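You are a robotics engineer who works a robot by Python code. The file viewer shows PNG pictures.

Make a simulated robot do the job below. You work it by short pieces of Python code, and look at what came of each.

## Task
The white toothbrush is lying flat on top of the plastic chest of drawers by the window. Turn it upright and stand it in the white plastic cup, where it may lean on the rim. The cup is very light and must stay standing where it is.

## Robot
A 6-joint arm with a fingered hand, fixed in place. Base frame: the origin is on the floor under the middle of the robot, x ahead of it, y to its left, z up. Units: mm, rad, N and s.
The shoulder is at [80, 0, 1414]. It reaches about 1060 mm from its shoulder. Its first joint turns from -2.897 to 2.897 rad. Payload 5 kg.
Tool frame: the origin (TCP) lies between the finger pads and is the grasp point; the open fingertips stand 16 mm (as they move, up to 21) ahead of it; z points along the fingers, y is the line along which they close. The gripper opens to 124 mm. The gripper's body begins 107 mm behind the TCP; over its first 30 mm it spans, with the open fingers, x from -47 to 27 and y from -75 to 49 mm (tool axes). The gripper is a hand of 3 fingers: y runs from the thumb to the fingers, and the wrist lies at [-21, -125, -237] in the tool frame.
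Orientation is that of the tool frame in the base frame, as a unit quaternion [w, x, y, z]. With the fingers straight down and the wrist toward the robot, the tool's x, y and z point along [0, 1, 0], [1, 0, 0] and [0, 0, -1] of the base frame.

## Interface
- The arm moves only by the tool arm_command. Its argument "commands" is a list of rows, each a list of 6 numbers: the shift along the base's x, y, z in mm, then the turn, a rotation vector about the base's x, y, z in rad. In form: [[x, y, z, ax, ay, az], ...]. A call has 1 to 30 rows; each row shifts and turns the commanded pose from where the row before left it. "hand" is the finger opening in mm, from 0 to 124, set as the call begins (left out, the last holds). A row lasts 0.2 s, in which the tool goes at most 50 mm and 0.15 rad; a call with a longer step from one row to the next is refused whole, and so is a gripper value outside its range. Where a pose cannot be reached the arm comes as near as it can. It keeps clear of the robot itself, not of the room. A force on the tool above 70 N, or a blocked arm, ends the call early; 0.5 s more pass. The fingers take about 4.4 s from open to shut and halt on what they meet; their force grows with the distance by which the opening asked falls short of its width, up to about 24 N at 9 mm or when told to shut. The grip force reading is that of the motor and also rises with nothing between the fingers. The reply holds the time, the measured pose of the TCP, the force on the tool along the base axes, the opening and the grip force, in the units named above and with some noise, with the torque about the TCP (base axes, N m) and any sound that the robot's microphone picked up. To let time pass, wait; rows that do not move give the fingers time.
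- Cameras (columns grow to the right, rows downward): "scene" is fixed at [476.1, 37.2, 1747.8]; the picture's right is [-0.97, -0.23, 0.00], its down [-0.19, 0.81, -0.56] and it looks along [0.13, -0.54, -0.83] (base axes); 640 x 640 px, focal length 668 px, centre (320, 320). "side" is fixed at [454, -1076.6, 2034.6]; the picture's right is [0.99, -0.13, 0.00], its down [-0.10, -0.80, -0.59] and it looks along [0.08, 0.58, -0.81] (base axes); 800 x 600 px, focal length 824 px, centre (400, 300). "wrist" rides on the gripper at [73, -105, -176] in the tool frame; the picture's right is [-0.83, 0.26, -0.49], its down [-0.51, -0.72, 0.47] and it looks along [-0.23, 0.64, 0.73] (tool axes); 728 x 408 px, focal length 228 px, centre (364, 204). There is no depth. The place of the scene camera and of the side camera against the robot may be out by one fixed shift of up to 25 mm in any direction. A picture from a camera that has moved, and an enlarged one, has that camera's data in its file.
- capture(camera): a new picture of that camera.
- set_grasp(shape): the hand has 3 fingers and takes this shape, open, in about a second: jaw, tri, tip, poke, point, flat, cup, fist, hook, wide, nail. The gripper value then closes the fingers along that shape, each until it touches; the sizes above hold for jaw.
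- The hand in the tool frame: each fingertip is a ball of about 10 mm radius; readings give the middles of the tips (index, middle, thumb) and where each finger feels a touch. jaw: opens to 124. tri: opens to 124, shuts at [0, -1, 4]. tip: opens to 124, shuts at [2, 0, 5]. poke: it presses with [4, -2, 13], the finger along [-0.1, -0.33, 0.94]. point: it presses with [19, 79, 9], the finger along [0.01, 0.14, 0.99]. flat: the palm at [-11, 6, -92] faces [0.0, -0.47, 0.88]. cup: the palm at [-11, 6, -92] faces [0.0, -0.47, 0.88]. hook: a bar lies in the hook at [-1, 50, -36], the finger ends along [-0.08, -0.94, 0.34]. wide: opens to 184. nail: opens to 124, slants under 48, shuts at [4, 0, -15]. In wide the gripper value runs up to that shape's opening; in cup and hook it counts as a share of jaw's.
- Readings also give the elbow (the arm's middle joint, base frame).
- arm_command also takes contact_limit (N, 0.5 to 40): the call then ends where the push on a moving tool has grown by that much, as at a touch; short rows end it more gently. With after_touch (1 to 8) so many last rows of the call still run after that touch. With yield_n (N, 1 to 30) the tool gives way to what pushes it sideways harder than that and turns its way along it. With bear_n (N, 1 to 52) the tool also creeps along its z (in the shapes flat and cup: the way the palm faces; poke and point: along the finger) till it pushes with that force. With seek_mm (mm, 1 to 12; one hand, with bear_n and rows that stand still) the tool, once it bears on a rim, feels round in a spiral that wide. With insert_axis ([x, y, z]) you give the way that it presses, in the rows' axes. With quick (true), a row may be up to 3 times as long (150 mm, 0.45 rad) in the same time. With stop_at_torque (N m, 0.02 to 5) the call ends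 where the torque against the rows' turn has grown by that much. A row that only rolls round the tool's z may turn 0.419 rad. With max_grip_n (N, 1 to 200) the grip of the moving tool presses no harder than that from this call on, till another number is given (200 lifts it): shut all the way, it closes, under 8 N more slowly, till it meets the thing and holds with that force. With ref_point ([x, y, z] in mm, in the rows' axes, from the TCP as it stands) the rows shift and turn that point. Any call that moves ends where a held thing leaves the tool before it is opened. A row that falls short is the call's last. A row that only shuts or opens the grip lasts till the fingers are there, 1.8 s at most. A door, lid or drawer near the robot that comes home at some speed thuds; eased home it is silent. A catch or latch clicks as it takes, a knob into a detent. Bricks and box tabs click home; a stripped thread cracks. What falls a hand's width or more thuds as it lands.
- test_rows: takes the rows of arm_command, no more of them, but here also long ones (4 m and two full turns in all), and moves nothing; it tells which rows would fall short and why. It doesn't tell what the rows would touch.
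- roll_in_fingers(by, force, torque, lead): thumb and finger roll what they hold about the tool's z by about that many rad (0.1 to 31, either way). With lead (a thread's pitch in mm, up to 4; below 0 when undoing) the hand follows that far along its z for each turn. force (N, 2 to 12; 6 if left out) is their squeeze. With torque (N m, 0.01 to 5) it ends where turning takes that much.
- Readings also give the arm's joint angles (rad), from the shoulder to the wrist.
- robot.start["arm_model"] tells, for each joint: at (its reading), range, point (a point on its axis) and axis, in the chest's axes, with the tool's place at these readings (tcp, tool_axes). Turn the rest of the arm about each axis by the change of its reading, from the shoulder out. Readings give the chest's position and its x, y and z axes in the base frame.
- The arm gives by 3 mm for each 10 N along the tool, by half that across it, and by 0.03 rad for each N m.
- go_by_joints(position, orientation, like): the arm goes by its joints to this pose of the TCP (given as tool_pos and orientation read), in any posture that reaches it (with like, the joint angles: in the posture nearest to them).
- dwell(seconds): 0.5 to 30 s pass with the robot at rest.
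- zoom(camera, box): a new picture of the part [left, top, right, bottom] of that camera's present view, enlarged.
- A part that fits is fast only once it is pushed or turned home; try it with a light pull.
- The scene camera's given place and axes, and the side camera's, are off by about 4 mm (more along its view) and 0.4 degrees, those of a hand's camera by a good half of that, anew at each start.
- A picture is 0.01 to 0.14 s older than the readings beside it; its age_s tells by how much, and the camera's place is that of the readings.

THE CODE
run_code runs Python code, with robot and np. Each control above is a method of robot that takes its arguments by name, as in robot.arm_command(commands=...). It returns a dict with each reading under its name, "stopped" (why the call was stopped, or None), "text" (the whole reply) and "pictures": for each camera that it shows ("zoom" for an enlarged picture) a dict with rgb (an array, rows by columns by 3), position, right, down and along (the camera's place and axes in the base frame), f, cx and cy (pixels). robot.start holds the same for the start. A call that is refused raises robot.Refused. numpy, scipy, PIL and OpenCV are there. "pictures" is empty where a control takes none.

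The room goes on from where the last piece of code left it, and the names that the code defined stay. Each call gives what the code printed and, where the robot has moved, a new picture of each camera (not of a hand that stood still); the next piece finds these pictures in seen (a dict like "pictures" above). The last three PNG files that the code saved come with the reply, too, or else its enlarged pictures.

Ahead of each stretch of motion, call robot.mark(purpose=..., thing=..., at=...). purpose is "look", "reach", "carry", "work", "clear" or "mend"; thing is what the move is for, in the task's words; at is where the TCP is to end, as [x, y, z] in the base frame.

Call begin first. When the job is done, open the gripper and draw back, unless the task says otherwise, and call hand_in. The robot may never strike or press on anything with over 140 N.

Request:
begin()

```text
The code runs in /workdir/runs/start0.
time_s: 0.0
tool_pos: [310.9, -677.1, 1184.4]
orientation: [-0.001, 0.707, 0.707, 0.0]
ft_force: [-0.2, 0.0, 0.0]
moment: [0.01, 0.01, -0.02]
width: 123.8
gripper_force: 0.1
shape: jaw
fingertips: [[9.0, 71.1, 3.7], [-15.9, 71.9, 4.2], [0.1, -72.9, 2.4]]
joint angles: [1.419, 1.051, 0.0, 1.122, 0.698, -1.957, -1.075]
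elbow: [137.3, -376.0, 1244.3]
chest position: [-0.1, 0.2, 1418.3]
chest axes: [[1.0, -0.0004, 0.0], [0.0004, 1.0, 0.0001], [0.0, -0.0001, 1.0]]
at 0 s; pictures: scene, wrist, side
```

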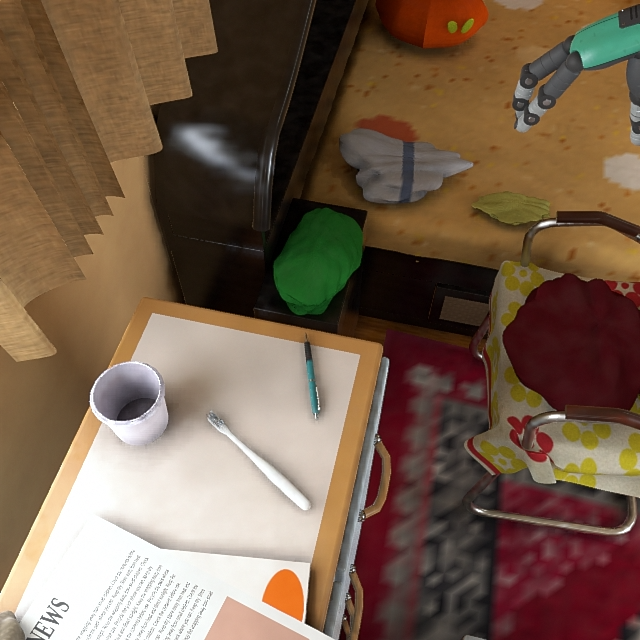

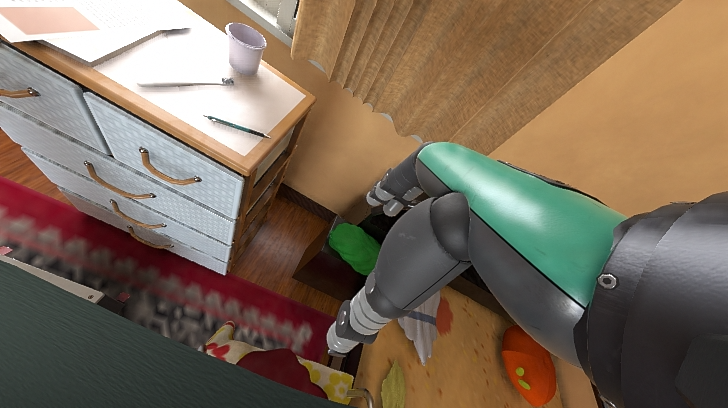

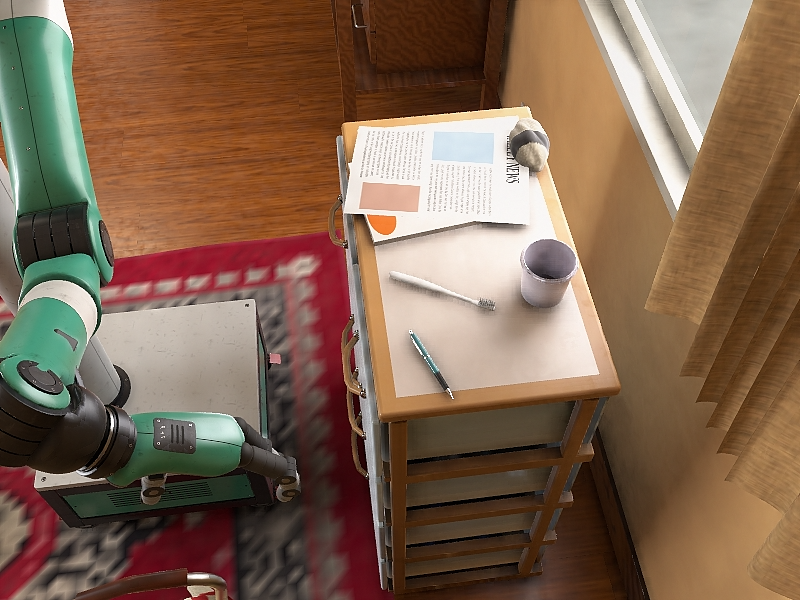

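```python
import json
s=robot.start
for k,v in s.items():
    if k not in('pictures',): print(k, v)
for c,p in s['pictures'].items():
    print(c,{k:v for k,v in p.items() if k!='rgb'})
z1=robot.zoom(camera='scene',box=[190,390,330,530])
z2=robot.zoom(camera='side',box=[375,230,515,335])
z3=robot.zoom(camera='wrist',box=[120,10,290,110])
for z in (z1,z2,z3):
    p=z['pictures']['zoom'];print({k:v for k,v in p.items() if k!='rgb'},p['rgb'].shape)
```

```text
stopped None
text time_s: 0.0
tool_pos: [310.9, -677.1, 1184.4]
orientation: [-0.001, 0.707, 0.707, 0.0]
ft_force: [-0.2, 0.0, 0.0]
moment: [0.01, 0.01, -0.02]
width: 123.8
gripper_force: 0.1
shape: jaw
fingertips: [[9.0, 71.1, 3.7], [-15.9, 71.9, 4.2], [0.1, -72.9, 2.4]]
joint angles: [1.419, 1.051, 0.0, 1.122, 0.698, -1.957, -1.075]
elbow: [137.3, -376.0, 1244.3]
chest position: [-0.1, 0.2, 1418.3]
chest axes: [[1.0, -0.0004, 0.0], [0.0004, 1.0, 0.0001], [0.0, -0.0001, 1.0]]
time_s 0.0
tool_pos [310.9, -677.1, 1184.4]
orientation [-0.001, 0.707, 0.707, 0.0]
ft_force [-0.2, 0.0, 0.0]
moment [0.01, 0.01, -0.02]
width 123.8
gripper_force 0.1
shape jaw
fingertips [[9.0, 71.1, 3.7], [-15.9, 71.9, 4.2], [0.1, -72.9, 2.4]]
joint angles [1.419, 1.051, 0.0, 1.122, 0.698, -1.957, -1.075]
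elbow [137.3, -376.0, 1244.3]
chest position [-0.1, 0.2, 1418.3]
chest axes [[1.0, -0.0004, 0.0], [0.0004, 1.0, 0.0001], [0.0, -0.0001, 1.0]]
arm_model {'at': [1.41895, 1.05016, 0.0, 1.12225, 0.69726, -1.95704, -1.0753], 'range': [[-2.86234, 2.86234], [-1.15192, 2.16421], [0.0, 0.0], [0.03491, 2.56563], [-2.86234, 2.86234], [-2.00713, 0.95993], [-3.00197, 3.00197]], 'point': [[80.0, 0.1, 101.9], [80.0, 0.1, -4.8], [96.3, -106.6, -66.7], [137.4, -375.2, -176.8], [155.5, -493.4, -142.8], [186.7, -697.3, -1.2], [228.8, -697.3, -57.1]], 'axis': [[0.0, -0.0001, -1.0], [-0.9885, -0.1512, 0.0], [0.0, 0.0, 0.0], [-0.9885, -0.1512, 0.0], [0.1246, -0.8149, 0.566], [-0.7028, -0.4752, -0.5293], [0.6018, -0.0003, -0.7987]], 'slides': [False, False, False, False, False, False, False], 'tcp': [311.5, -676.0, -238.7], 'tool_axes': [[0.0004, 1.0, -0.0001], [1.0, -0.0004, -0.0001], [-0.0001, -0.0001, -1.0]]}
scene {'position': array([ 476.1,   37.2, 1747.8]), 'right': array([-0.9738, -0.2274,  0.    ]), 'down': array([-0.1886,  0.8077, -0.5587]), 'along': array([ 0.1271, -0.544 , -0.8294]), 'f': 667.6, 'cx': 320.0, 'cy': 320.0, 'age_s': 0.104}
wrist {'position': array([ 207.2, -603.7, 1359.3]), 'right': array([ 0.2612, -0.8308,  0.4914]), 'down': array([-0.7214, -0.5063, -0.4725]), 'along': array([ 0.6415, -0.2311, -0.7316]), 'f': 227.5, 'cx': 364.0, 'cy': 204.0, 'age_s': 0.086}
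side {'position': array([  454. , -1076.6,  2034.6]), 'right': array([ 0.9916, -0.1295,  0.    ]), 'down': array([-0.105 , -0.8038, -0.5855]), 'along': array([ 0.0758,  0.5806, -0.8106]), 'f': 824.2, 'cx': 400.0, 'cy': 300.0, 'age_s': 0.103}
{'position': array([ 476.1,   37.2, 1747.8]), 'right': array([-0.9738, -0.2274,  0.    ]), 'down': array([-0.1886,  0.8077, -0.5587]), 'along': array([ 0.1271, -0.544 , -0.8294]), 'f': 3051.8, 'cx': 594.3, 'cy': -320.0, 'age_s': 0.104} (640, 640, 3)
{'position': array([  454. , -1076.6,  2034.6]), 'right': array([ 0.9916, -0.1295,  0.    ]), 'down': array([-0.105 , -0.8038, -0.5855]), 'along': array([ 0.0758,  0.5806, -0.8106]), 'f': 4710.0, 'cx': 142.9, 'cy': 400.0, 'age_s': 0.103} (600, 800, 3)
{'position': array([ 207.2, -603.7, 1359.3]), 'right': array([ 0.2612, -0.8308,  0.4914]), 'down': array([-0.7214, -0.5063, -0.4725]), 'along': array([ 0.6415, -0.2311, -0.7316]), 'f': 928.3, 'cx': 1012.7, 'cy': 791.5, 'age_s': 0.086} (408, 728, 3)
at 0 s; pictures: 002_zoom.png, 003_zoom.png, 004_zoom.png
```

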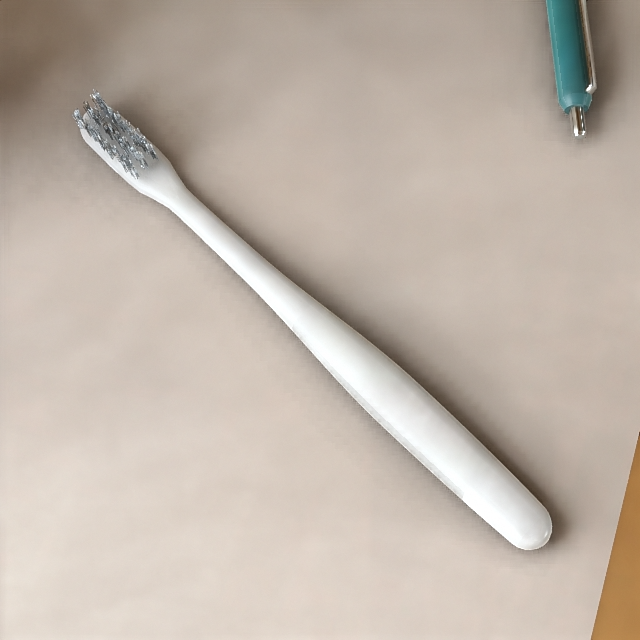

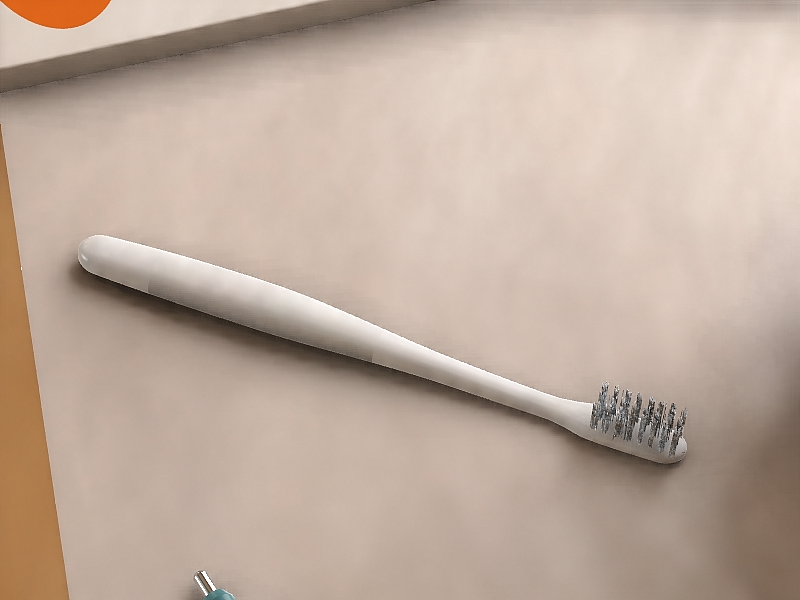

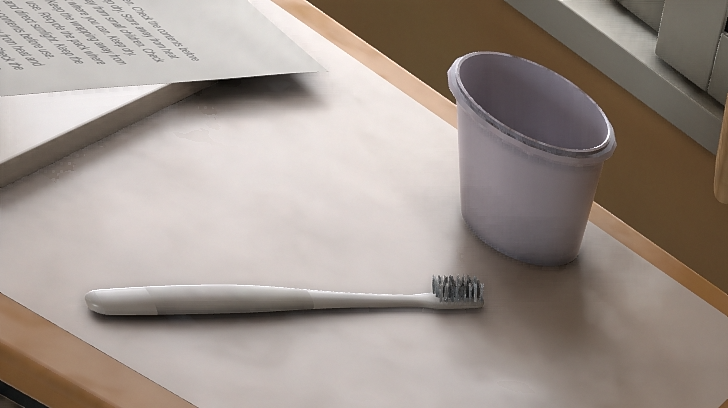

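```python
Z={}
Z['sb']=z1['pictures']['zoom'];Z['db']=z2['pictures']['zoom'];Z['wb']=z3['pictures']['zoom']
Z['sc']=robot.zoom(camera='scene',box=[75,350,185,460])['pictures']['zoom']
Z['dc']=robot.zoom(camera='side',box=[480,222,614,322])['pictures']['zoom']
Z['wc']=robot.zoom(camera='wrist',box=[185,12,307,80])['pictures']['zoom']
def ray(p,u,v):
    d=np.array(p['along'])+np.array(p['right'])*(u-p['cx'])/p['f']+np.array(p['down'])*(v-p['cy'])/p['f']
    return np.array(p['position'],float),d/np.linalg.norm(d)
def tri(*rs):
    A=np.zeros((3,3));b=np.zeros(3)
    for o,d in rs:
        M=np.eye(3)-np.outer(d,d);A+=M;b+=M@o
    x=np.linalg.solve(A,b)
    return x,[round(float(np.linalg.norm(np.cross(x-o,d))),1) for o,d in rs]
def proj(p,X):
    q=np.array(X,float)-p['position']
    z=q@p['along']
    return np.stack([p['cx']+p['f']*(q@p['right'])/z,p['cy']+p['f']*(q@p['down'])/z],-1)
def onz(r,z):
    o,d=r;return o+d*(z-o[2])/d[2]
np.set_printoptions(precision=3,suppress=True)
for n,a,b,c in [('butt',(545,543),(79,251),(85,299)),('tip',(80,125),(687,452),(484,302))]:
    r=[ray(Z['sb'],*a),ray(Z['db'],*b),ray(Z['wb'],*c)]
    print(n,tri(*r),tri(*r[:2]),tri(r[0],r[2]),tri(r[1],r[2]))
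```

```text
butt (array([ 547.557, -221.666,  926.05 ]), [3.1, 3.7, 4.0]) (array([ 548.521, -223.354,  922.86 ]), [2.3, 2.3]) (array([ 548.022, -220.052,  928.732]), [2.7, 2.7]) (array([ 545.508, -222.35 ,  926.988]), [3.5, 3.5])
tip (array([ 713.1  , -313.508,  919.232]), [3.2, 2.6, 4.1]) (array([ 714.251, -315.78 ,  918.685]), [1.8, 1.8]) (array([ 712.57 , -312.236,  921.546]), [3.3, 3.3]) (array([ 713.48 , -310.797,  915.685]), [2.8, 2.8])
at 0 s; pictures: 005_zoom.png, 006_zoom.png, 007_zoom.png
```

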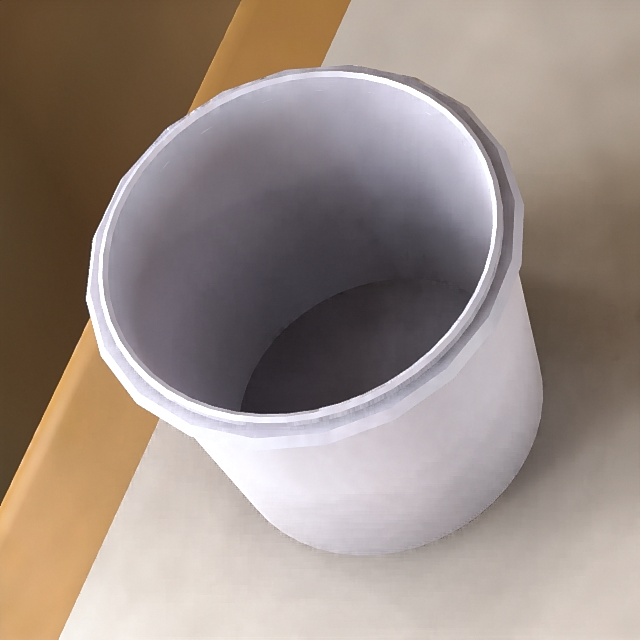

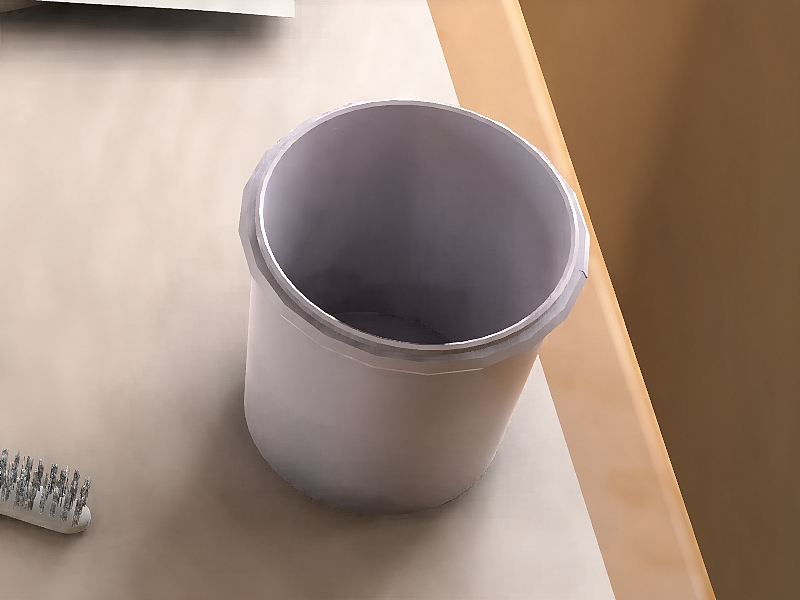

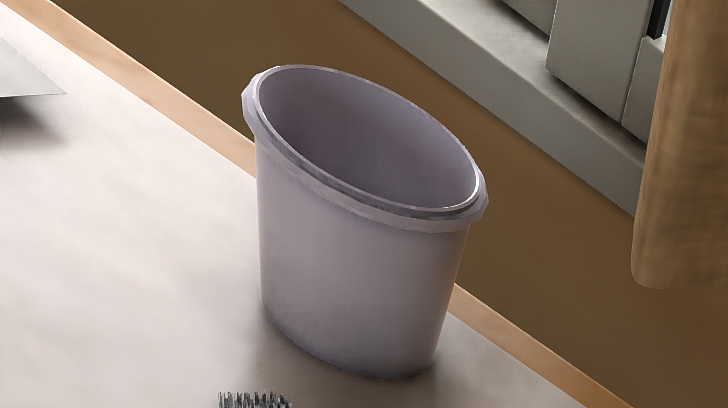

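```python
from scipy.spatial.transform import Rotation as Rot
from PIL import Image, ImageDraw
def RM(q): return Rot.from_quat([q[1],q[2],q[3],q[0]]).as_matrix()
R0=RM(s['orientation']);P0=np.array(s['tool_pos'])
tips=P0+np.array(s['fingertips'])@R0.T
print(tips)
Z['sh']=robot.zoom(camera='scene',box=[500,30,640,170])['pictures']['zoom']
Z['dh']=robot.zoom(camera='side',box=[125,400,315,542])['pictures']['zoom']
Z['wh']=robot.zoom(camera='wrist',box=[200,170,560,372])['pictures']['zoom']
def draw(p,pts,name,rad=None,lines=()):
    im=Image.fromarray(np.array(p['rgb']).astype(np.uint8));d=ImageDraw.Draw(im)
    for X in pts:
        u,v=proj(p,X);d.ellipse([u-2,v-2,u+2,v+2],fill=(255,0,0))
        if rad:
            r=rad*p['f']/((np.array(X)-p['position'])@p['along']);d.ellipse([u-r,v-r,u+r,v+r],outline=(0,255,0))
    for L in lines:
        d.line([tuple(x) for x in proj(p,L)],fill=(255,0,0),width=1)
    im.save(name)
draw(Z['sh'],tips,'a.png',10);draw(Z['dh'],tips,'b.png',10);draw(Z['wh'],tips,'c.png',10)
```

```text
[[ 381.995 -668.095 1180.612]
 [ 382.794 -692.994 1180.076]
 [ 237.997 -676.997 1182.103]]
at 0 s; pictures: a.png, b.png, c.png
```

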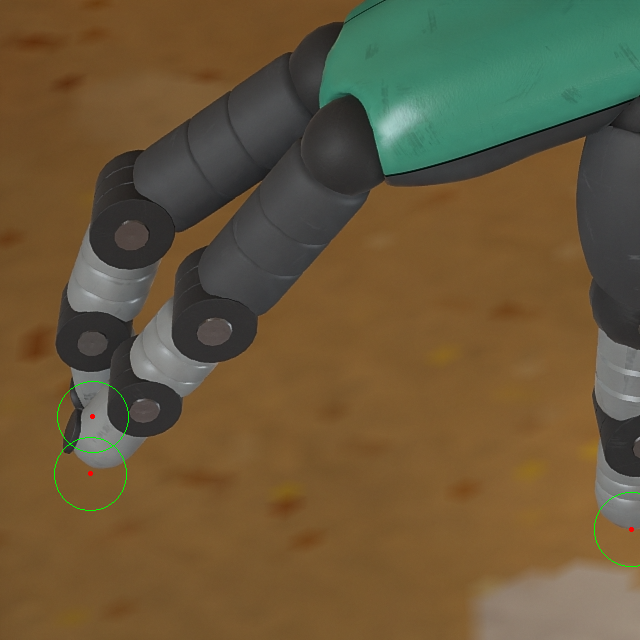

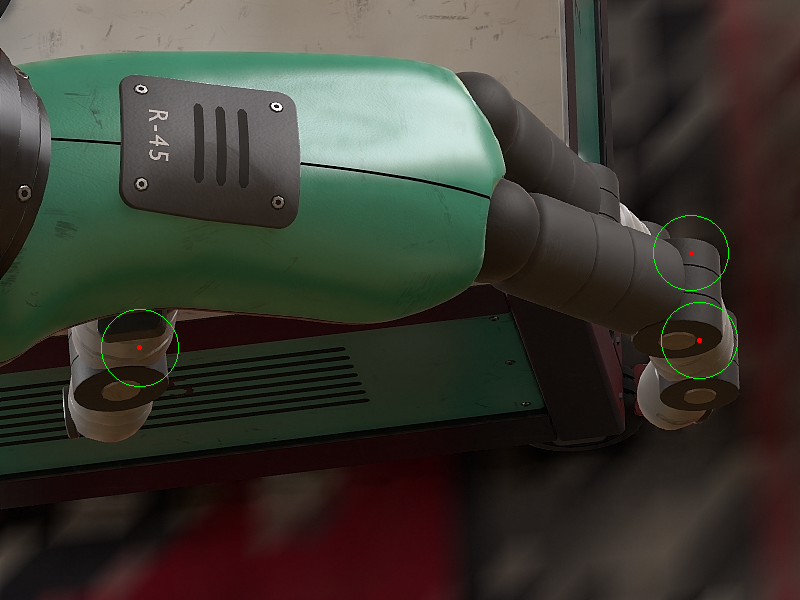

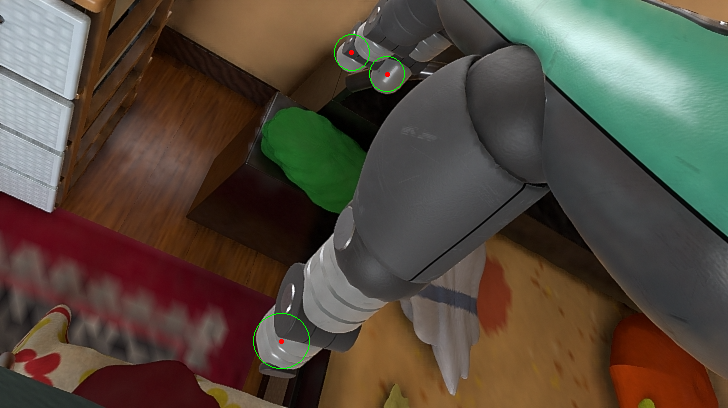

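```python
Z['sp']=robot.zoom(camera='scene',box=[270,315,390,435])['pictures']['zoom']
Z['dp']=robot.zoom(camera='side',box=[360,320,500,425])['pictures']['zoom']
Z['wp']=robot.zoom(camera='wrist',box=[170,85,335,178])['pictures']['zoom']
```

```text
at 0 s; pictures: 011_zoom.png, 012_zoom.png, 013_zoom.png
```

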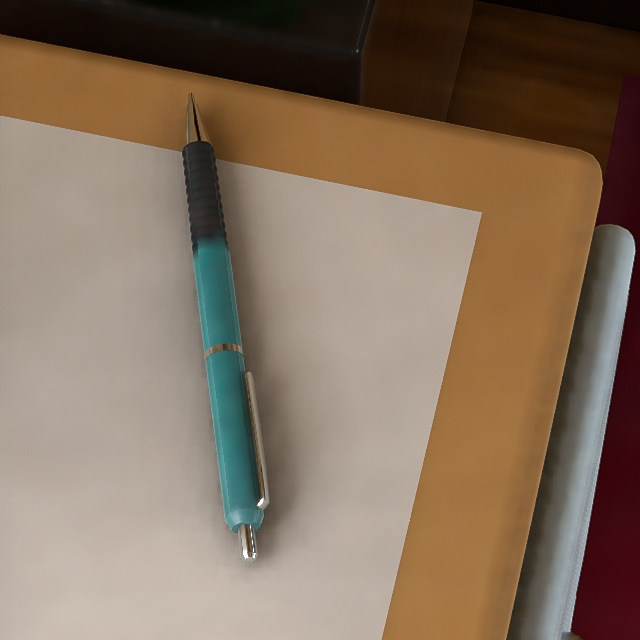

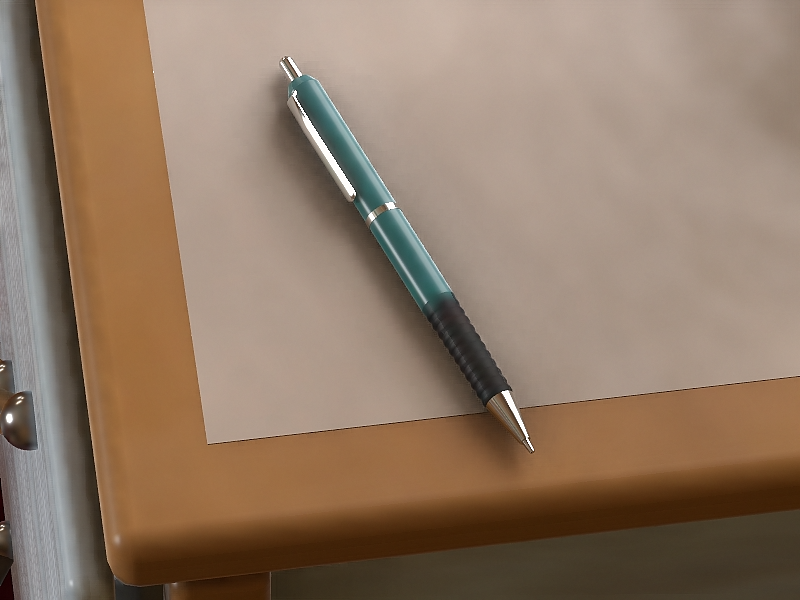

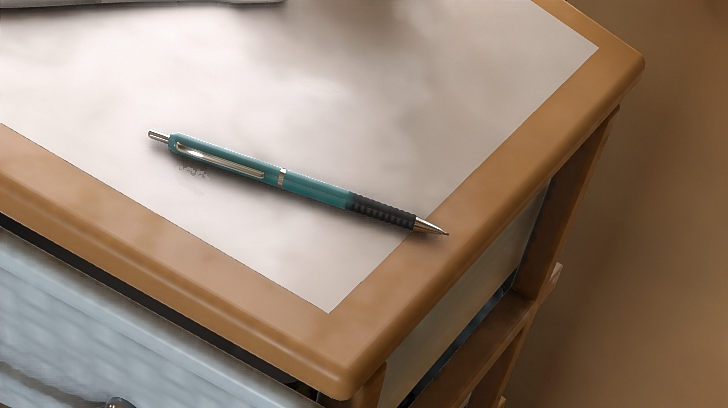

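```python
Z['sq']=robot.zoom(camera='scene',box=[100,270,210,380])['pictures']['zoom']
Z['dq']=robot.zoom(camera='side',box=[520,320,660,425])['pictures']['zoom']
Z['sr']=robot.zoom(camera='scene',box=[80,400,320,640])['pictures']['zoom']
```

```text
at 0 s; pictures: 014_zoom.png, 015_zoom.png, 016_zoom.png
```

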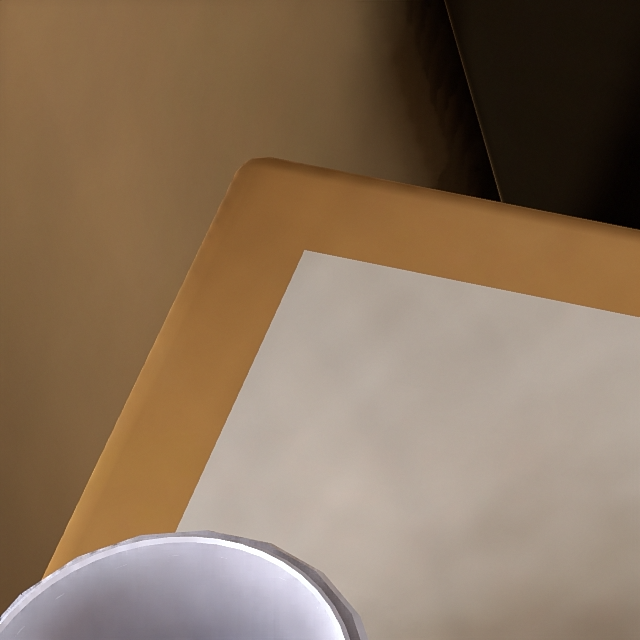

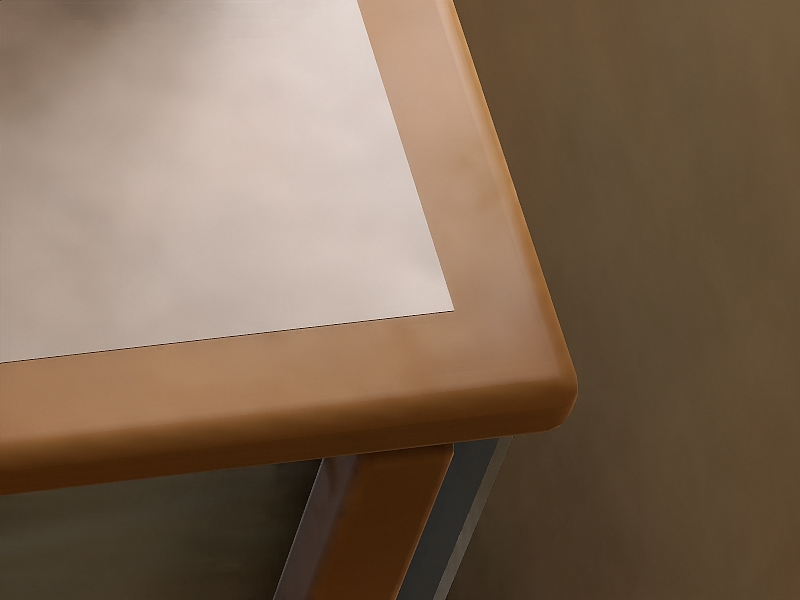

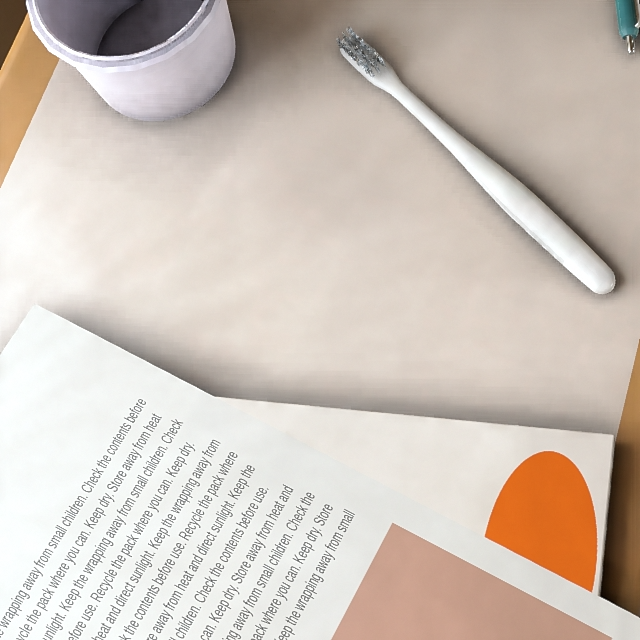

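```python
from scipy.optimize import least_squares
obs={
'c1':[('sp',482,212),('dp',208,444),('wp',328.5,313.5)],
'c2':[('sq',304,250),('dq',454.5,310.5),('wp',599,47.5)],
'pent':[('sp',190,93),('dp',532.5,452),('wp',449,234.5)],
'pene':[('sp',250.5,558),('dp',284,58),('wp',149,133.5)],
'paper':[('sr',37,305),('dc',294,17),('wb',328,71),('wc',66,93)],
'butt':[('sb',545,541),('db',79,251),('wb',85,299)],
'index':[('sh',105,435)],
'middle':[('dh',673,395)],
'thumb':[('dh',113,404),('sh',631,494)],
}
known={'index':tips[0],'middle':tips[1],'thumb':tips[2]}
WR={}  # tool rotation per wrist picture
def corr(p,cam,x,Rt=None):
    q=dict(p)
    if cam=='s': t=x[0:3]+x[3:6];r=x[6:9]
    elif cam=='d': t=x[0:3]+x[9:12];r=x[12:15]
    else:
        Rt=R0 if Rt is None else Rt
        t=Rt@x[15:18];r=Rt@x[18:21]
    Rr=Rot.from_rotvec(r).as_matrix()
    q['position']=np.array(p['position'])+t
    for k in('right','down','along'): q[k]=Rr@np.array(p[k])
    return q
def solve():
    names=[n for n in obs if n not in known]
    x0=np.concatenate([np.zeros(21)]+[tri(*[ray(Z[k],u,v) for k,u,v in obs[n]])[0] for n in names])
    def res(x):
        r=[x[0:3]/15,x[3:6]/3,x[6:9]/0.005,x[9:12]/3,x[12:15]/0.005,x[15:18]/1.7,x[18:21]/0.003]
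        P={n:x[21+3*i:24+3*i] for i,n in enumerate(names)};P.update(known)
        for n in obs:
            for k,u,v in obs[n]:
                r.append((proj(corr(Z[k],k[0],x,WR.get(k)),P[n])-[u,v])/(4 if n in known else (3 if n=='butt' else 1.2)))
        r.append([(P['c1'][2]-P['c2'][2])/0.3])
        return np.concatenate(r)
    o=least_squares(res,x0,x_scale=np.r_[[1]*6,[.001]*3,[1]*3,[.001]*3,[1]*3,[.001]*3,[1]*(len(x0)-21)])
    sd=np.sqrt(np.diag(np.linalg.inv(o.jac.T@o.jac)))
    print(o.x[:21],o.cost);print(o.fun.round(1))
    for i,n in enumerate(names): print(n,o.x[21+3*i:24+3*i],sd[21+3*i:24+3*i])
    return o.x
X=solve()
C=lambda k:corr(Z[k],k[0],X,WR.get(k))
for n,a,b,c in [('butt',(545,541),(79,251),(85,299)),('tip',(80,125),(687,452),(484,302))]:
    print(n,tri(ray(C('sb'),*a),ray(C('db'),*b),ray(C('wb'),*c)))
```

```text
[ 5.507 17.94   1.278 -0.858  1.022  1.064  0.     0.003 -0.     1.078
 -0.304 -1.012 -0.004  0.    -0.001  1.558 -0.303 -1.276 -0.001  0.001
  0.   ] 7.615885554900761
[ 0.4  1.2  0.1 -0.3  0.3  0.4  0.1  0.5 -0.1  0.4 -0.1 -0.3 -0.7  0.1
 -0.1  0.9 -0.2 -0.8 -0.3  0.3  0.  -0.5 -0.2 -0.4  0.  -0.2  0.2 -0.
  0.2 -0.2 -0.1  0.9 -0.   0.2  0.1  0.1  0.   0.2 -0.2  0.1 -0.   0.2
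  0.9 -0.7 -1.  -0.1 -0.2 -0.1 -0.3 -0.3  0.1  0.2  0.2  0.4 -0.1  0.6
 -0.9 -0.   1.1 -0.5  0.6  1.  -0.2 -0.4 -0.4  1.2 -0.4  0. ]
c1 [ 535.33  -445.639  914.268] [1.29  1.286 1.897]
c2 [ 857.166 -445.815  914.264] [2.589 1.771 1.939]
pent [ 621.219 -461.976  918.982] [1.583 1.357 1.86 ]
pene [ 572.429 -328.132  919.077] [1.498 1.609 1.981]
paper [ 812.756 -136.522  924.65 ] [2.625 2.536 2.412]
butt [ 553.648 -207.289  917.641] [1.661 2.057 2.41 ]
butt (array([ 553.798, -207.374,  918.28 ]), [0.5, 1.3, 1.1])
tip (array([ 720.652, -300.881,  912.359]), [0.7, 1.1, 1.4])
at 0 s; pictures: none, as the robot has not moved
```

```python
rim={'sc':[(330,73),(250,85),(160,150),(104,260),(106,310),(150,380),(220,414),(300,416),(380,392),(460,328),(494,250),(494,190),(460,122),(400,85)],
'dc':[(400,102),(330,115),(280,155),(260,210),(280,275),(340,327),(430,347),(500,334),(555,293),(575,235),(555,177),(490,122)],
'wc':[(300,66),(265,77),(256,97),(275,135),(330,178),(400,206),(450,211),(478,192),(470,160),(420,112),(360,79)]}
def f(x):
    return [np.linalg.norm(onz(ray(C(k),*uv),x[2])[:2]-x[:2])-x[3] for k in rim for uv in rim[k]]
o=least_squares(f,[800,-280,1000,40]);print('rim',o.x,o.fun.round(1));cup=o.x
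ZT=914.3
foot={'sc':[(280,532),(330,552),(380,553),(440,537),(500,495),(535,440),(542,400)],'dc':[(250,440),(280,478),(330,506),(390,515),(440,505),(480,477)],'wc':[(270,320),(310,354),(360,375),(400,378),(428,368)]}
o=least_squares(lambda x:[np.linalg.norm(onz(ray(C(k),*uv),x[3])[:2]-x[:2])-x[2] for k in foot for uv in foot[k]],[800,-280,35,914]);print('foot',o.x,o.fun.round(1))
# brush edges
for k,prs in {'sb':[((547,510),(513,545)),((490,452),(455,494)),((420,387),(384,430)),((360,335),(329,373)),((310,296),(288,324)),((250,246),(234,270)),((196,198),(182,220)),((172,168),(147,196))],
 'db':[((108,236),(96,275)),((180,255),(165,300)),((260,280),(243,325)),((330,305),(315,346)),((390,333),(378,363)),((470,366),(461,391)),((540,392),(532,414)),((592,404),(579,437))]}.items():
    for a,b in prs:
        ra,rb=ray(C(k),*a),ray(C(k),*b);m=ray(C(k),*((np.array(a)+b)/2))
        M=onz(m,919);dist=np.linalg.norm(M-m[0])
        u=np.array([720.6-553.8,-300.9+207.4,0]);u/=np.linalg.norm(u);n=np.array([-u[1],u[0],0])
        d=M-np.array([553.8,-207.4,919])
        print(k,M.round(1),'s',round(d@u,1),'lat',round(d@n,1),'app width',round(np.linalg.norm(ra[1]-rb[1])*dist,1),'flat w',round(abs((onz(ra,919)-onz(rb,919))@n),1))
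for a,b in [((100,290),(100,314)),((160,286),(160,315)),((230,285),(230,313)),((310,290),(310,310)),((400,295),(400,307))]:
    k='wb';ra,rb=ray(C(k),*a),ray(C(k),*b);m=ray(C(k),*((np.array(a)+b)/2));M=onz(m,919);d=M-np.array([553.8,-207.4,919])
    nn=np.cross(u,m[1]);nn/=np.linalg.norm(nn)
    print(k,M.round(1),'s',round(d@u,1),'lat',round(d@n,1),'app',abs((ra[1]-rb[1])@nn)*np.linalg.norm(M-m[0]),nn)
print(u,np.degrees(np.arctan2(u[1],u[0])))
```

```text
rim [ 806.198 -273.986  998.146   42.218] [ 0.8  1.8  0.2  0.6  0.8  0.3 -0.4 -1.1 -0.8 -0.3 -0.7 -0.4  0.4  0.5
  0.7  0.9  0.2  0.  -0.1 -0.1 -1.1 -1.3 -1.  -0.2  0.1  0.6  0.2 -0.7
 -0.2  0.6  0.8  0.4  0.9  0.2 -0.9 -1.7  0.1]
foot [ 806.026 -274.028   35.837  913.092] [ 0.8  0.1 -0.6 -0.7 -0.5 -0.2 -0.4  1.   0.5 -0.1 -0.3 -0.2 -0.1  0.5
  0.1  0.3 -0.3  0.2]
sb [ 558.8 -209.4  919. ] s 5.4 lat 0.8 app width 13.2 flat w 13.5
sb [ 578.2 -220.7  919. ] s 27.8 lat 0.3 app width 14.9 flat w 15.3
sb [ 602.2 -234.3  919. ] s 55.4 lat 0.2 app width 15.5 flat w 15.9
sb [ 622.4 -246.2  919. ] s 78.8 lat -0.3 app width 13.7 flat w 14.0
sb [ 638.8 -256.   919. ] s 97.9 lat -0.8 app width 10.0 flat w 10.3
sb [ 659.4 -267.6  919. ] s 121.6 lat -0.9 app width 8.2 flat w 8.3
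sb [ 679.  -278.8  919. ] s 144.2 lat -1.1 app width 7.5 flat w 7.6
sb [ 690.1 -285.1  919. ] s 156.9 lat -1.1 app width 10.8 flat w 11.1
db [ 559.4 -211.8  919. ] s 7.0 lat -1.1 app width 12.2 flat w 14.9
db [ 579.2 -222.7  919. ] s 29.6 lat -0.9 app width 14.1 flat w 17.2
db [ 601.1 -234.9  919. ] s 54.7 lat -0.9 app width 14.2 flat w 17.4
db [ 620.6 -246.   919. ] s 77.2 lat -1.0 app width 12.9 flat w 15.7
db [ 637.3 -256.5  919. ] s 96.8 lat -2.0 app width 9.5 flat w 11.6
db [ 659.2 -270.5  919. ] s 122.8 lat -3.5 app width 7.8 flat w 9.5
db [ 678.  -281.9  919. ] s 144.8 lat -4.2 app width 6.8 flat w 8.3
db [ 691.2 -289.9  919. ] s 160.2 lat -4.8 app width 10.3 flat w 12.6
wb [ 557.7 -211.3  919. ] s 5.3 lat -1.5 app 10.38263445459895 [0.319 0.569 0.758]
wb [ 578.5 -222.7  919. ] s 29.0 lat -1.3 app 12.982344761340352 [0.319 0.569 0.758]
wb [ 604.5 -237.2  919. ] s 58.8 lat -1.2 app 13.064310257270577 [0.319 0.569 0.758]
wb [ 635.2 -256.7  919. ] s 95.1 lat -3.2 app 9.79574156678875 [0.32  0.571 0.756]
wb [ 673.7 -281.   919. ] s 140.6 lat -5.6 app 6.226001053321301 [0.321 0.572 0.755]
[ 0.872 -0.489  0.   ] -29.27287822286551
at 0 s; pictures: none, as the robot has not moved
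```

```python
am=s['arm_model'];CP=np.array(s['chest position']);CA=np.array(s['chest axes']).T
q0=np.array(am['at']);rng=np.array(am['range'])
def fk(q,allp=False):
    R=np.eye(3);t=np.zeros(3);pts=[]
    for i in range(7):
        p=np.array(am['point'][i]);a=np.array(am['axis'][i])
        pts.append(CP+CA@(R@p+t))
        if np.linalg.norm(a)<.5: continue
        Ri=Rot.from_rotvec(a/np.linalg.norm(a)*(q[i]-q0[i])).as_matrix()
        t=R@(p-Ri@p)+t;R=R@Ri
    P=CP+CA@(R@np.array(am['tcp'])+t);Rt=CA@R@np.array(am['tool_axes']).T
    return (P,Rt,np.array(pts)) if allp else (P,Rt)
idx=[0,1,3,4,5,6]
def ik(P,R,qi):
    def f(x):
        q=np.zeros(7);q[idx]=x;p,r=fk(q)
        return np.r_[(p-P)/200,Rot.from_matrix(r@R.T).as_rotvec()]
    o=least_squares(f,np.clip(qi[idx],rng[idx,0]+1e-4,rng[idx,1]-1e-4),bounds=(rng[idx,0],rng[idx,1]))
    q=np.zeros(7);q[idx]=o.x;return q,np.linalg.norm(o.fun)
def rv(v): return Rot.from_rotvec(np.array(v,float)).as_matrix()
def follow(Pa,Ra,Pb,Rb,q,n=8):
    w=Rot.from_matrix(Rb@Ra.T).as_rotvec();e=0
    for t in np.linspace(0,1,n+1)[1:]:
        q,ee=ik(Pa+(Pb-Pa)*t,rv(w*t)@Ra,q);e=max(e,ee)
    return q,e
B0=np.array([553.8,-207.0,917.5]);ang=np.radians(-30.2);u=np.array([np.cos(ang),np.sin(ang),0]);n=np.array([-u[1],u[0],0]);ez=np.array([0,0,1.])
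G=B0+u*115;G[2]=925
for name,sg in(('A',1),('B',-1)):
  for tilt in (0,20):
    Rg=np.stack([sg*u,np.cross(-ez,sg*u),-ez],1);Rg=rv(n*np.radians(tilt))@Rg
    qg,e=follow(P0,R0,G,Rg,q0);print(name,tilt,'grasp',qg,round(e,3),fk(qg,1)[2][[3,5]].round())
    if e>0.05: continue
    for yaw in(-30,0,30,60,90,120):
        Rf=rv(ez*np.radians(yaw))@rv(-n*np.radians(65))
        d=Rf@u;Pf=np.array([806,-274,916])+d*115
        qf,e=follow(G,Rg,Pf+[0,0,100],Rf@Rg,qg);qf2,e2=follow(Pf+[0,0,100],Rf@Rg,Pf,Rf@Rg,qf,3)
        print('   yaw',yaw,qf,round(e,3),qf2,round(e2,3),fk(qf2,1)[2][[3,5]].round().tolist())
```

```text
A 0 grasp [ 0.232  0.611  0.     1.246 -0.677 -1.975  1.627] 0.0 [[ 343.  -62. 1096.]
 [ 698. -146. 1162.]]
   yaw -30 [ 0.079  1.066  0.     0.487 -1.224 -1.653  2.917] 0.0 [ 0.088  0.968  0.     0.453 -1.192 -1.531  3.002] 0.1 [[443.0, -32.0, 1211.0], [799.0, -63.0, 1116.0]]
   yaw 0 [ 0.121  0.653  0.     1.279 -1.063 -1.286  2.348] 0.0 [ 0.121  0.615  0.     1.073 -1.14  -1.175  2.579] 0.0 [[350.0, -33.0, 1097.0], [717.0, -78.0, 1101.0]]
   yaw 30 [ 0.263  0.481  0.     1.578 -0.515 -0.931  1.778] 0.0 [ 0.263  0.416  0.     1.401 -0.636 -0.728  1.956] 0.0 [[277.0, -53.0, 1050.0], [631.0, -149.0, 1101.0]]
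   yaw 60 [ 0.459  0.481  0.     1.577  0.353 -0.876  0.967] 0.0 [ 0.459  0.417  0.     1.4    0.452 -0.654  0.831] 0.0 [[263.0, -90.0, 1050.0], [592.0, -253.0, 1101.0]]
   yaw 90 [ 0.601  0.655  0.     1.277  0.985 -1.167  0.321] 0.0 [ 0.601  0.617  0.     1.07   1.091 -1.043  0.086] 0.0 [[304.0, -154.0, 1098.0], [610.0, -363.0, 1101.0]]
   yaw 120 [ 0.642  1.072  0.     0.475  1.227 -1.511 -0.278] 0.0 [ 0.641  1.081  0.     0.203  1.247 -1.363 -0.529] 0.077 [[388.0, -230.0, 1253.0], [662.0, -435.0, 1111.0]]
A 20 grasp [ 0.266  0.918  0.     0.646 -0.603 -2.007  1.574] 0.035 [[ 421.  -93. 1193.]
 [ 776. -190. 1151.]]
   yaw -30 [ 0.123  1.255  0.     0.289 -0.961 -1.698  2.72 ] 0.034 [ 0.127  1.172  0.     0.203 -0.946 -1.542  2.855] 0.07 [[474.0, -50.0, 1289.0], [825.0, -95.0, 1178.0]]
   yaw 0 [ 0.145  0.813  0.     1.185 -0.878 -1.531  2.043] 0.024 [ 0.145  0.749  0.     1.027 -0.897 -1.391  2.215] 0.0 [[388.0, -45.0, 1137.0], [753.0, -98.0, 1173.0]]
   yaw 30 [ 0.246  0.643  0.     1.505 -0.485 -1.295  1.522] 0.014 [ 0.246  0.554  0.     1.374 -0.527 -1.102  1.636] 0.0 [[324.0, -61.0, 1081.0], [672.0, -149.0, 1173.0]]
   yaw 60 [ 0.402  0.609  0.     1.568  0.092 -1.211  0.937] 0.007 [ 0.402  0.515  0.     1.44   0.104 -0.989  0.913] 0.0 [[300.0, -93.0, 1072.0], [627.0, -232.0, 1173.0]]
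   yaw 90 [ 0.536  0.713  0.     1.376  0.628 -1.329  0.362] 0.003 [ 0.536  0.633  0.     1.237  0.673 -1.156  0.223] 0.0 [[318.0, -142.0, 1102.0], [631.0, -327.0, 1173.0]]
   yaw 120 [ 0.596  0.958  0.     0.899  0.935 -1.554 -0.181] 0.001 [ 0.596  0.934  0.     0.675  0.953 -1.409 -0.382] 0.0 [[375.0, -200.0, 1199.0], [681.0, -408.0, 1173.0]]
B 0 grasp [ 0.627  0.664  0.     1.153  0.667 -1.827 -1.499] 0.049 [[ 312. -168. 1111.]
 [ 609. -383. 1162.]]
   yaw -30 [ 0.354  0.529  0.     1.61  -0.003 -0.912 -1.294] 0.0 [ 0.354  0.446  0.     1.461 -0.004 -0.68  -1.293] 0.0 [[281.0, -74.0, 1056.0], [619.0, -199.0, 1140.0]]
   yaw 0 [ 0.521  0.602  0.     1.481  0.743 -1.084 -1.974] 0.0 [ 0.521  0.529  0.     1.325  0.848 -0.922 -2.168] 0.0 [[291.0, -121.0, 1075.0], [607.0, -303.0, 1140.0]]
   yaw 30 [ 0.611  0.827  0.     1.064  1.156 -1.439 -2.473] 0.0 [ 0.611  0.795  0.     0.852  1.197 -1.345 -2.701] 0.0 [[345.0, -186.0, 1151.0], [648.0, -398.0, 1140.0]]
   yaw 60 [ 0.614  1.214  0.     0.305  1.191 -1.722 -3.002] 0.092 [ 0.605  1.042  0.     0.436  1.154 -1.627 -3.002] 0.195 [[391.0, -215.0, 1238.0], [689.0, -421.0, 1164.0]]
   yaw 90 [ 0.578  1.176  0.     0.473  1.107 -1.988 -3.002] 0.414 [ 0.568  1.042  0.     0.541  1.04  -1.888 -3.002] 0.519 [[399.0, -203.0, 1238.0], [709.0, -402.0, 1203.0]]
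   yaw 120 [ 0.532  1.217  0.     0.407  1.04  -2.007 -3.002] 0.829 [ 0.522  1.061  0.     0.547  0.959 -2.007 -3.002] 0.88 [[410.0, -190.0, 1245.0], [730.0, -375.0, 1219.0]]
B 20 grasp [ 0.616  1.015  0.     0.424  0.631 -1.797 -1.511] 0.126 [[ 385. -216. 1228.]
 [ 678. -424. 1141.]]
at 0 s; pictures: none, as the robot has not moved
```

```python
Rg=np.stack([-u,np.cross(-ez,-u),-ez],1)
def rows_from(poses,P,R):
    out=[]
    for p,r in poses:
        out.append([float(x) for x in np.r_[p-P,Rot.from_matrix(r@R.T).as_rotvec()]]);P,R=p,r
    return out
def ease(N):
    t=np.linspace(0,1,N+1)[1:];return 0.3*t+0.7*(3*t**2-2*t**3)
G=B0+u*120
H=np.array([*(G+4*u)[:2],985.])
qh,e=ik(H,Rg,np.array([0.627,0.664,0,1.153,0.667,-1.827,-1.499]));print(qh,e)
poses=[];q=q0.copy()
w=Rot.from_matrix(Rg@R0.T).as_rotvec()
for t in ease(17):
    p=P0+(H-P0)*t
    rad=np.array([p[0]-80,p[1],0]);rad/=np.linalg.norm(rad)
    r=rv(np.cross(rad,ez)*0.17*np.sin(np.pi*t))@rv(w*t)@R0
    poses.append((p,r));q,e=ik(p,r,q);print(p.round(),q,round(e,3))
rows=rows_from(poses,P0,R0)
print(max(np.linalg.norm(r[:3]) for r in rows),max(np.linalg.norm(r[3:]) for r in rows))
print(robot.test_rows(commands=rows)['text'])
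```

```text
[ 0.626  0.724  0.     1.211  0.69  -1.917 -1.421] 7.294458657754152e-14
[ 320. -667. 1179.] [ 1.406  1.032  0.     1.16   0.705 -1.97  -1.077] 0.0
[ 333. -652. 1172.] [ 1.384  0.99   0.     1.227  0.716 -1.982 -1.084] 0.0
[ 350. -632. 1162.] [ 1.355  0.939  0.     1.304  0.727 -1.993 -1.095] 0.0
[ 370. -608. 1151.] [ 1.319  0.884  0.     1.382  0.739 -2.    -1.112] 0.0
[ 393. -582. 1138.] [ 1.276  0.828  0.     1.456  0.749 -2.004 -1.134] 0.0
[ 418. -552. 1123.] [ 1.226  0.773  0.     1.519  0.757 -2.003 -1.16 ] 0.0
[ 445. -521. 1108.] [ 1.17   0.724  0.     1.567  0.761 -2.    -1.188] 0.0
[ 472. -489. 1093.] [ 1.108  0.684  0.     1.596  0.762 -1.994 -1.217] 0.0
[ 500. -457. 1077.] [ 1.042  0.654  0.     1.603  0.759 -1.987 -1.246] 0.0
[ 527. -425. 1061.] [ 0.974  0.635  0.     1.59   0.753 -1.98  -1.273] 0.0
[ 554. -394. 1046.] [ 0.906  0.629  0.     1.558  0.745 -1.973 -1.299] 0.0
[ 579. -365. 1032.] [ 0.841  0.633  0.     1.509  0.735 -1.966 -1.323] 0.0
[ 602. -338. 1019.] [ 0.78   0.646  0.     1.448  0.725 -1.957 -1.346] 0.0
[ 622. -314. 1007.] [ 0.727  0.666  0.     1.38   0.714 -1.947 -1.369] 0.0
[ 639. -295.  997.] [ 0.682  0.687  0.     1.313  0.704 -1.936 -1.39 ] 0.0
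[ 652. -279.  990.] [ 0.648  0.708  0.     1.253  0.696 -1.926 -1.408] 0.0
[ 661. -269.  985.] [ 0.626  0.724  0.     1.211  0.69  -1.917 -1.421] 0.0
45.477385699504836 0.08264453668063312
every row is in reach
fingertips at the last pose, as now bent (base frame): [[690.0, -203.0, 980.0], [712.0, -214.0, 979.0], [625.0, -331.0, 982.0]]
at 0 s; pictures: scene, wrist, side
```

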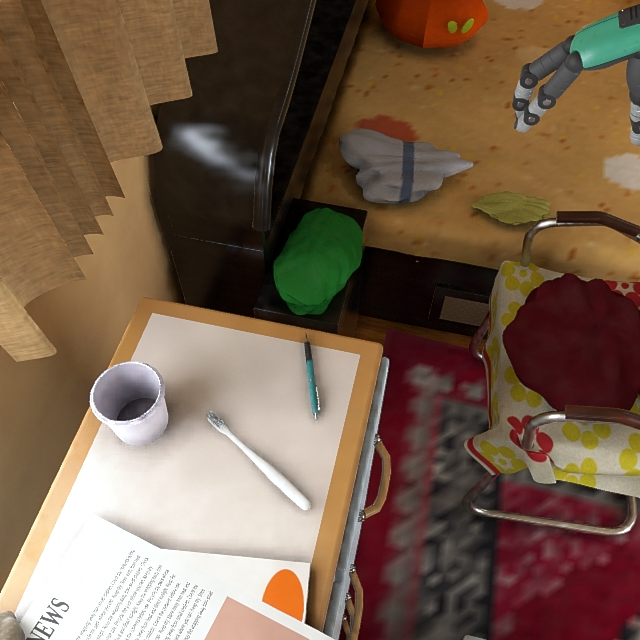

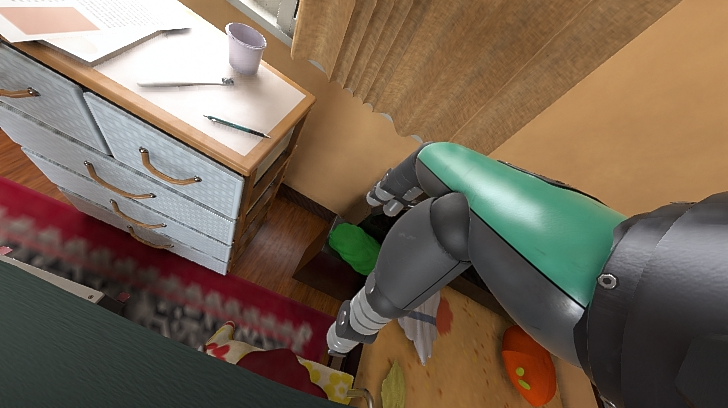

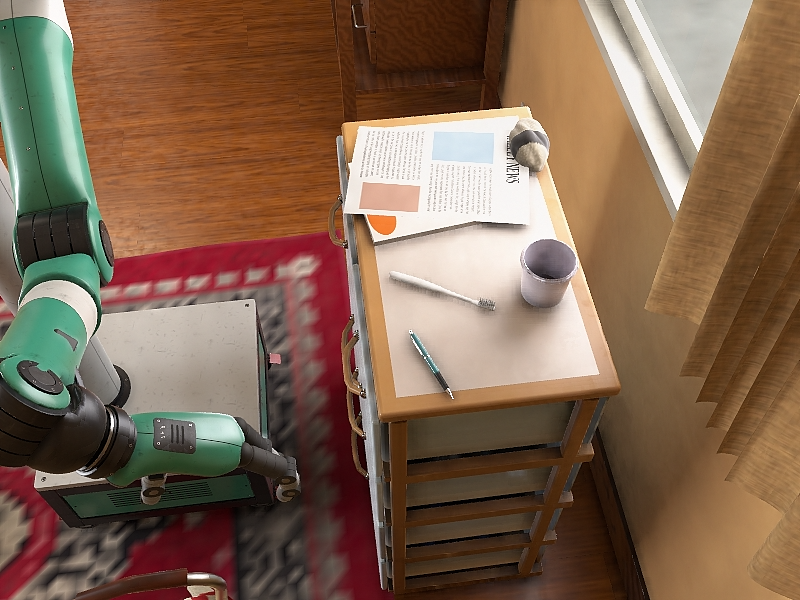

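```python
H=np.array([*(B0+u*120)[:2],970.])
poses=[]
for t in ease(18):
    p=P0+(H-P0)*t;p[2]+=25*np.sin(np.pi*t**2.5)
    rad=np.array([p[0]-80,p[1],0]);rad/=np.linalg.norm(rad)
    poses.append((p,rv(np.cross(rad,ez)*0.24*np.sin(np.pi*t))@rv(w*t)@R0))
rows=rows_from(poses,P0,R0)
tr=robot.test_rows(commands=rows)['text'];print(tr)
assert 'every row' in tr
robot.mark(purpose='reach',thing='white toothbrush',at=[float(H[0]),float(H[1]),920.])
r=robot.set_grasp(shape='nail');print(r['text'])
r=robot.arm_command(commands=rows,hand=26);print(r['text'])
Pc,Rc=poses[-1]
```

```text
every row is in reach
fingertips at the last pose, as now bent (base frame): [[686.0, -201.0, 965.0], [708.0, -212.0, 964.0], [621.0, -329.0, 967.0]]
time_s: 0.9
tool_pos: [310.8, -677.2, 1184.4]
orientation: [-0.001, 0.707, 0.707, 0.0]
ft_force: [-0.3, 0.2, -0.4]
moment: [0.01, -0.03, -0.03]
width: 119.3
gripper_force: 0.1
shape: nail
fingertips: [[0.9, 66.7, 4.0], [-13.0, -4.3, -51.2], [0.1, -72.9, 2.4]]
joint angles: [1.419, 1.051, 0.0, 1.122, 0.698, -1.957, -1.075]
elbow: [137.3, -376.0, 1244.3]
chest position: [-0.1, 0.2, 1418.3]
chest axes: [[1.0, -0.0004, 0.0], [0.0004, 1.0, 0.0001], [0.0, -0.0001, 1.0]]
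time_s: 5.0
tool_pos: [657.6, -266.3, 970.4]
orientation: [-0.001, 0.259, 0.966, 0.0]
ft_force: [0.5, -0.1, -0.5]
moment: [0.01, 0.01, 0.03]
width: 25.2
gripper_force: 0.1
shape: nail
fingertips: [[5.4, 22.9, -14.6], [-12.9, -3.4, -56.5], [3.6, -24.5, -16.7]]
joint angles: [0.625, 0.698, 0.0, 1.204, 0.684, -1.894, -1.442]
elbow: [320.3, -175.6, 1119.7]
joints allow a turn about the tool's z of: [2.967, -0.349]
chest position: [0.0, 0.1, 1418.3]
chest axes: [[1.0, -0.0004, -0.0001], [0.0004, 1.0, 0.0001], [0.0001, -0.0001, 1.0]]
at 5 s; pictures: scene, wrist, side
```

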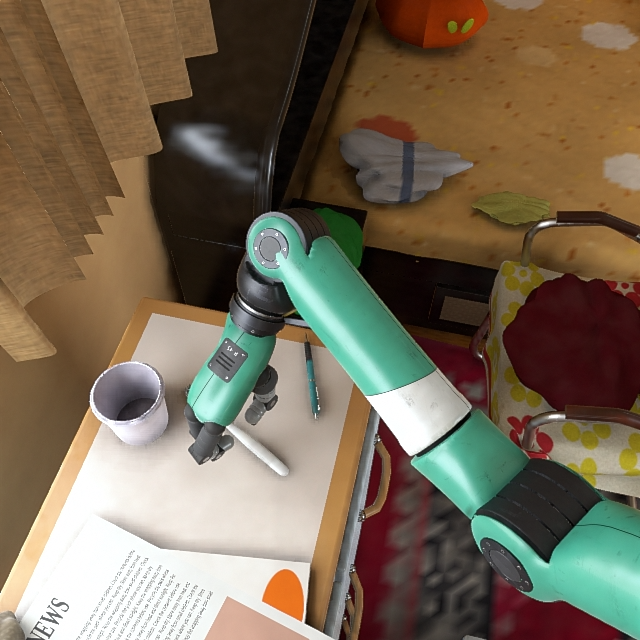

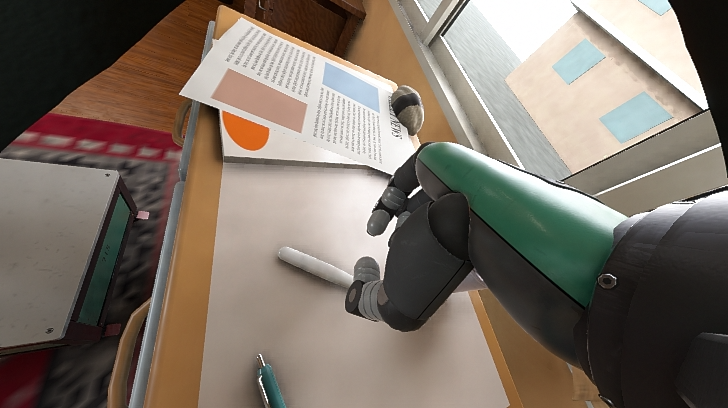

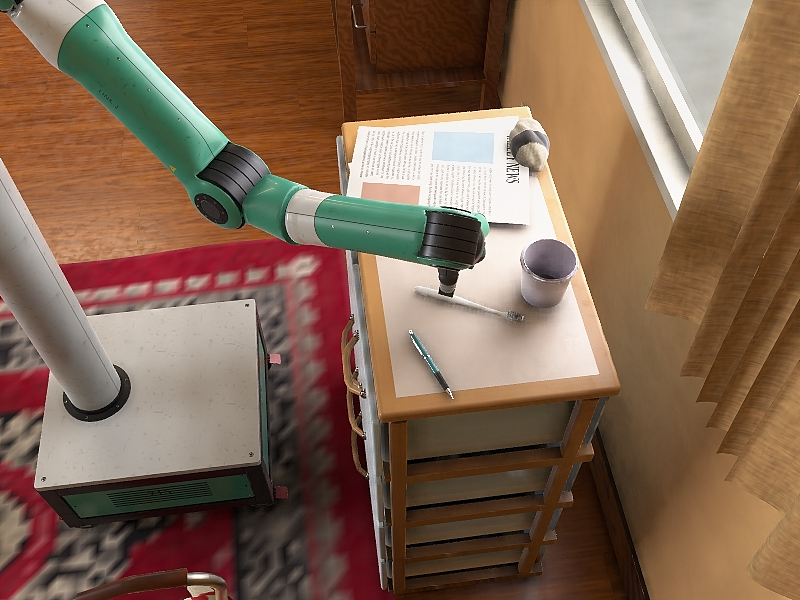

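```python
Z['sb2']=robot.zoom(camera='scene',box=[175,365,305,495])['pictures']['zoom']
Z['db2']=robot.zoom(camera='side',box=[400,245,540,350])['pictures']['zoom']
Z['wb2']=robot.zoom(camera='wrist',box=[230,180,480,320])['pictures']['zoom']
Z['w2']=seen['wrist']
R1=RM(r['orientation']);P1=np.array(r['tool_pos']);WR['wb2']=WR['w2']=R1
tips1=P1+np.array(r['fingertips'])@R1.T
```

```text
at 5 s; pictures: 023_zoom.png, 024_zoom.png, 025_zoom.png
```

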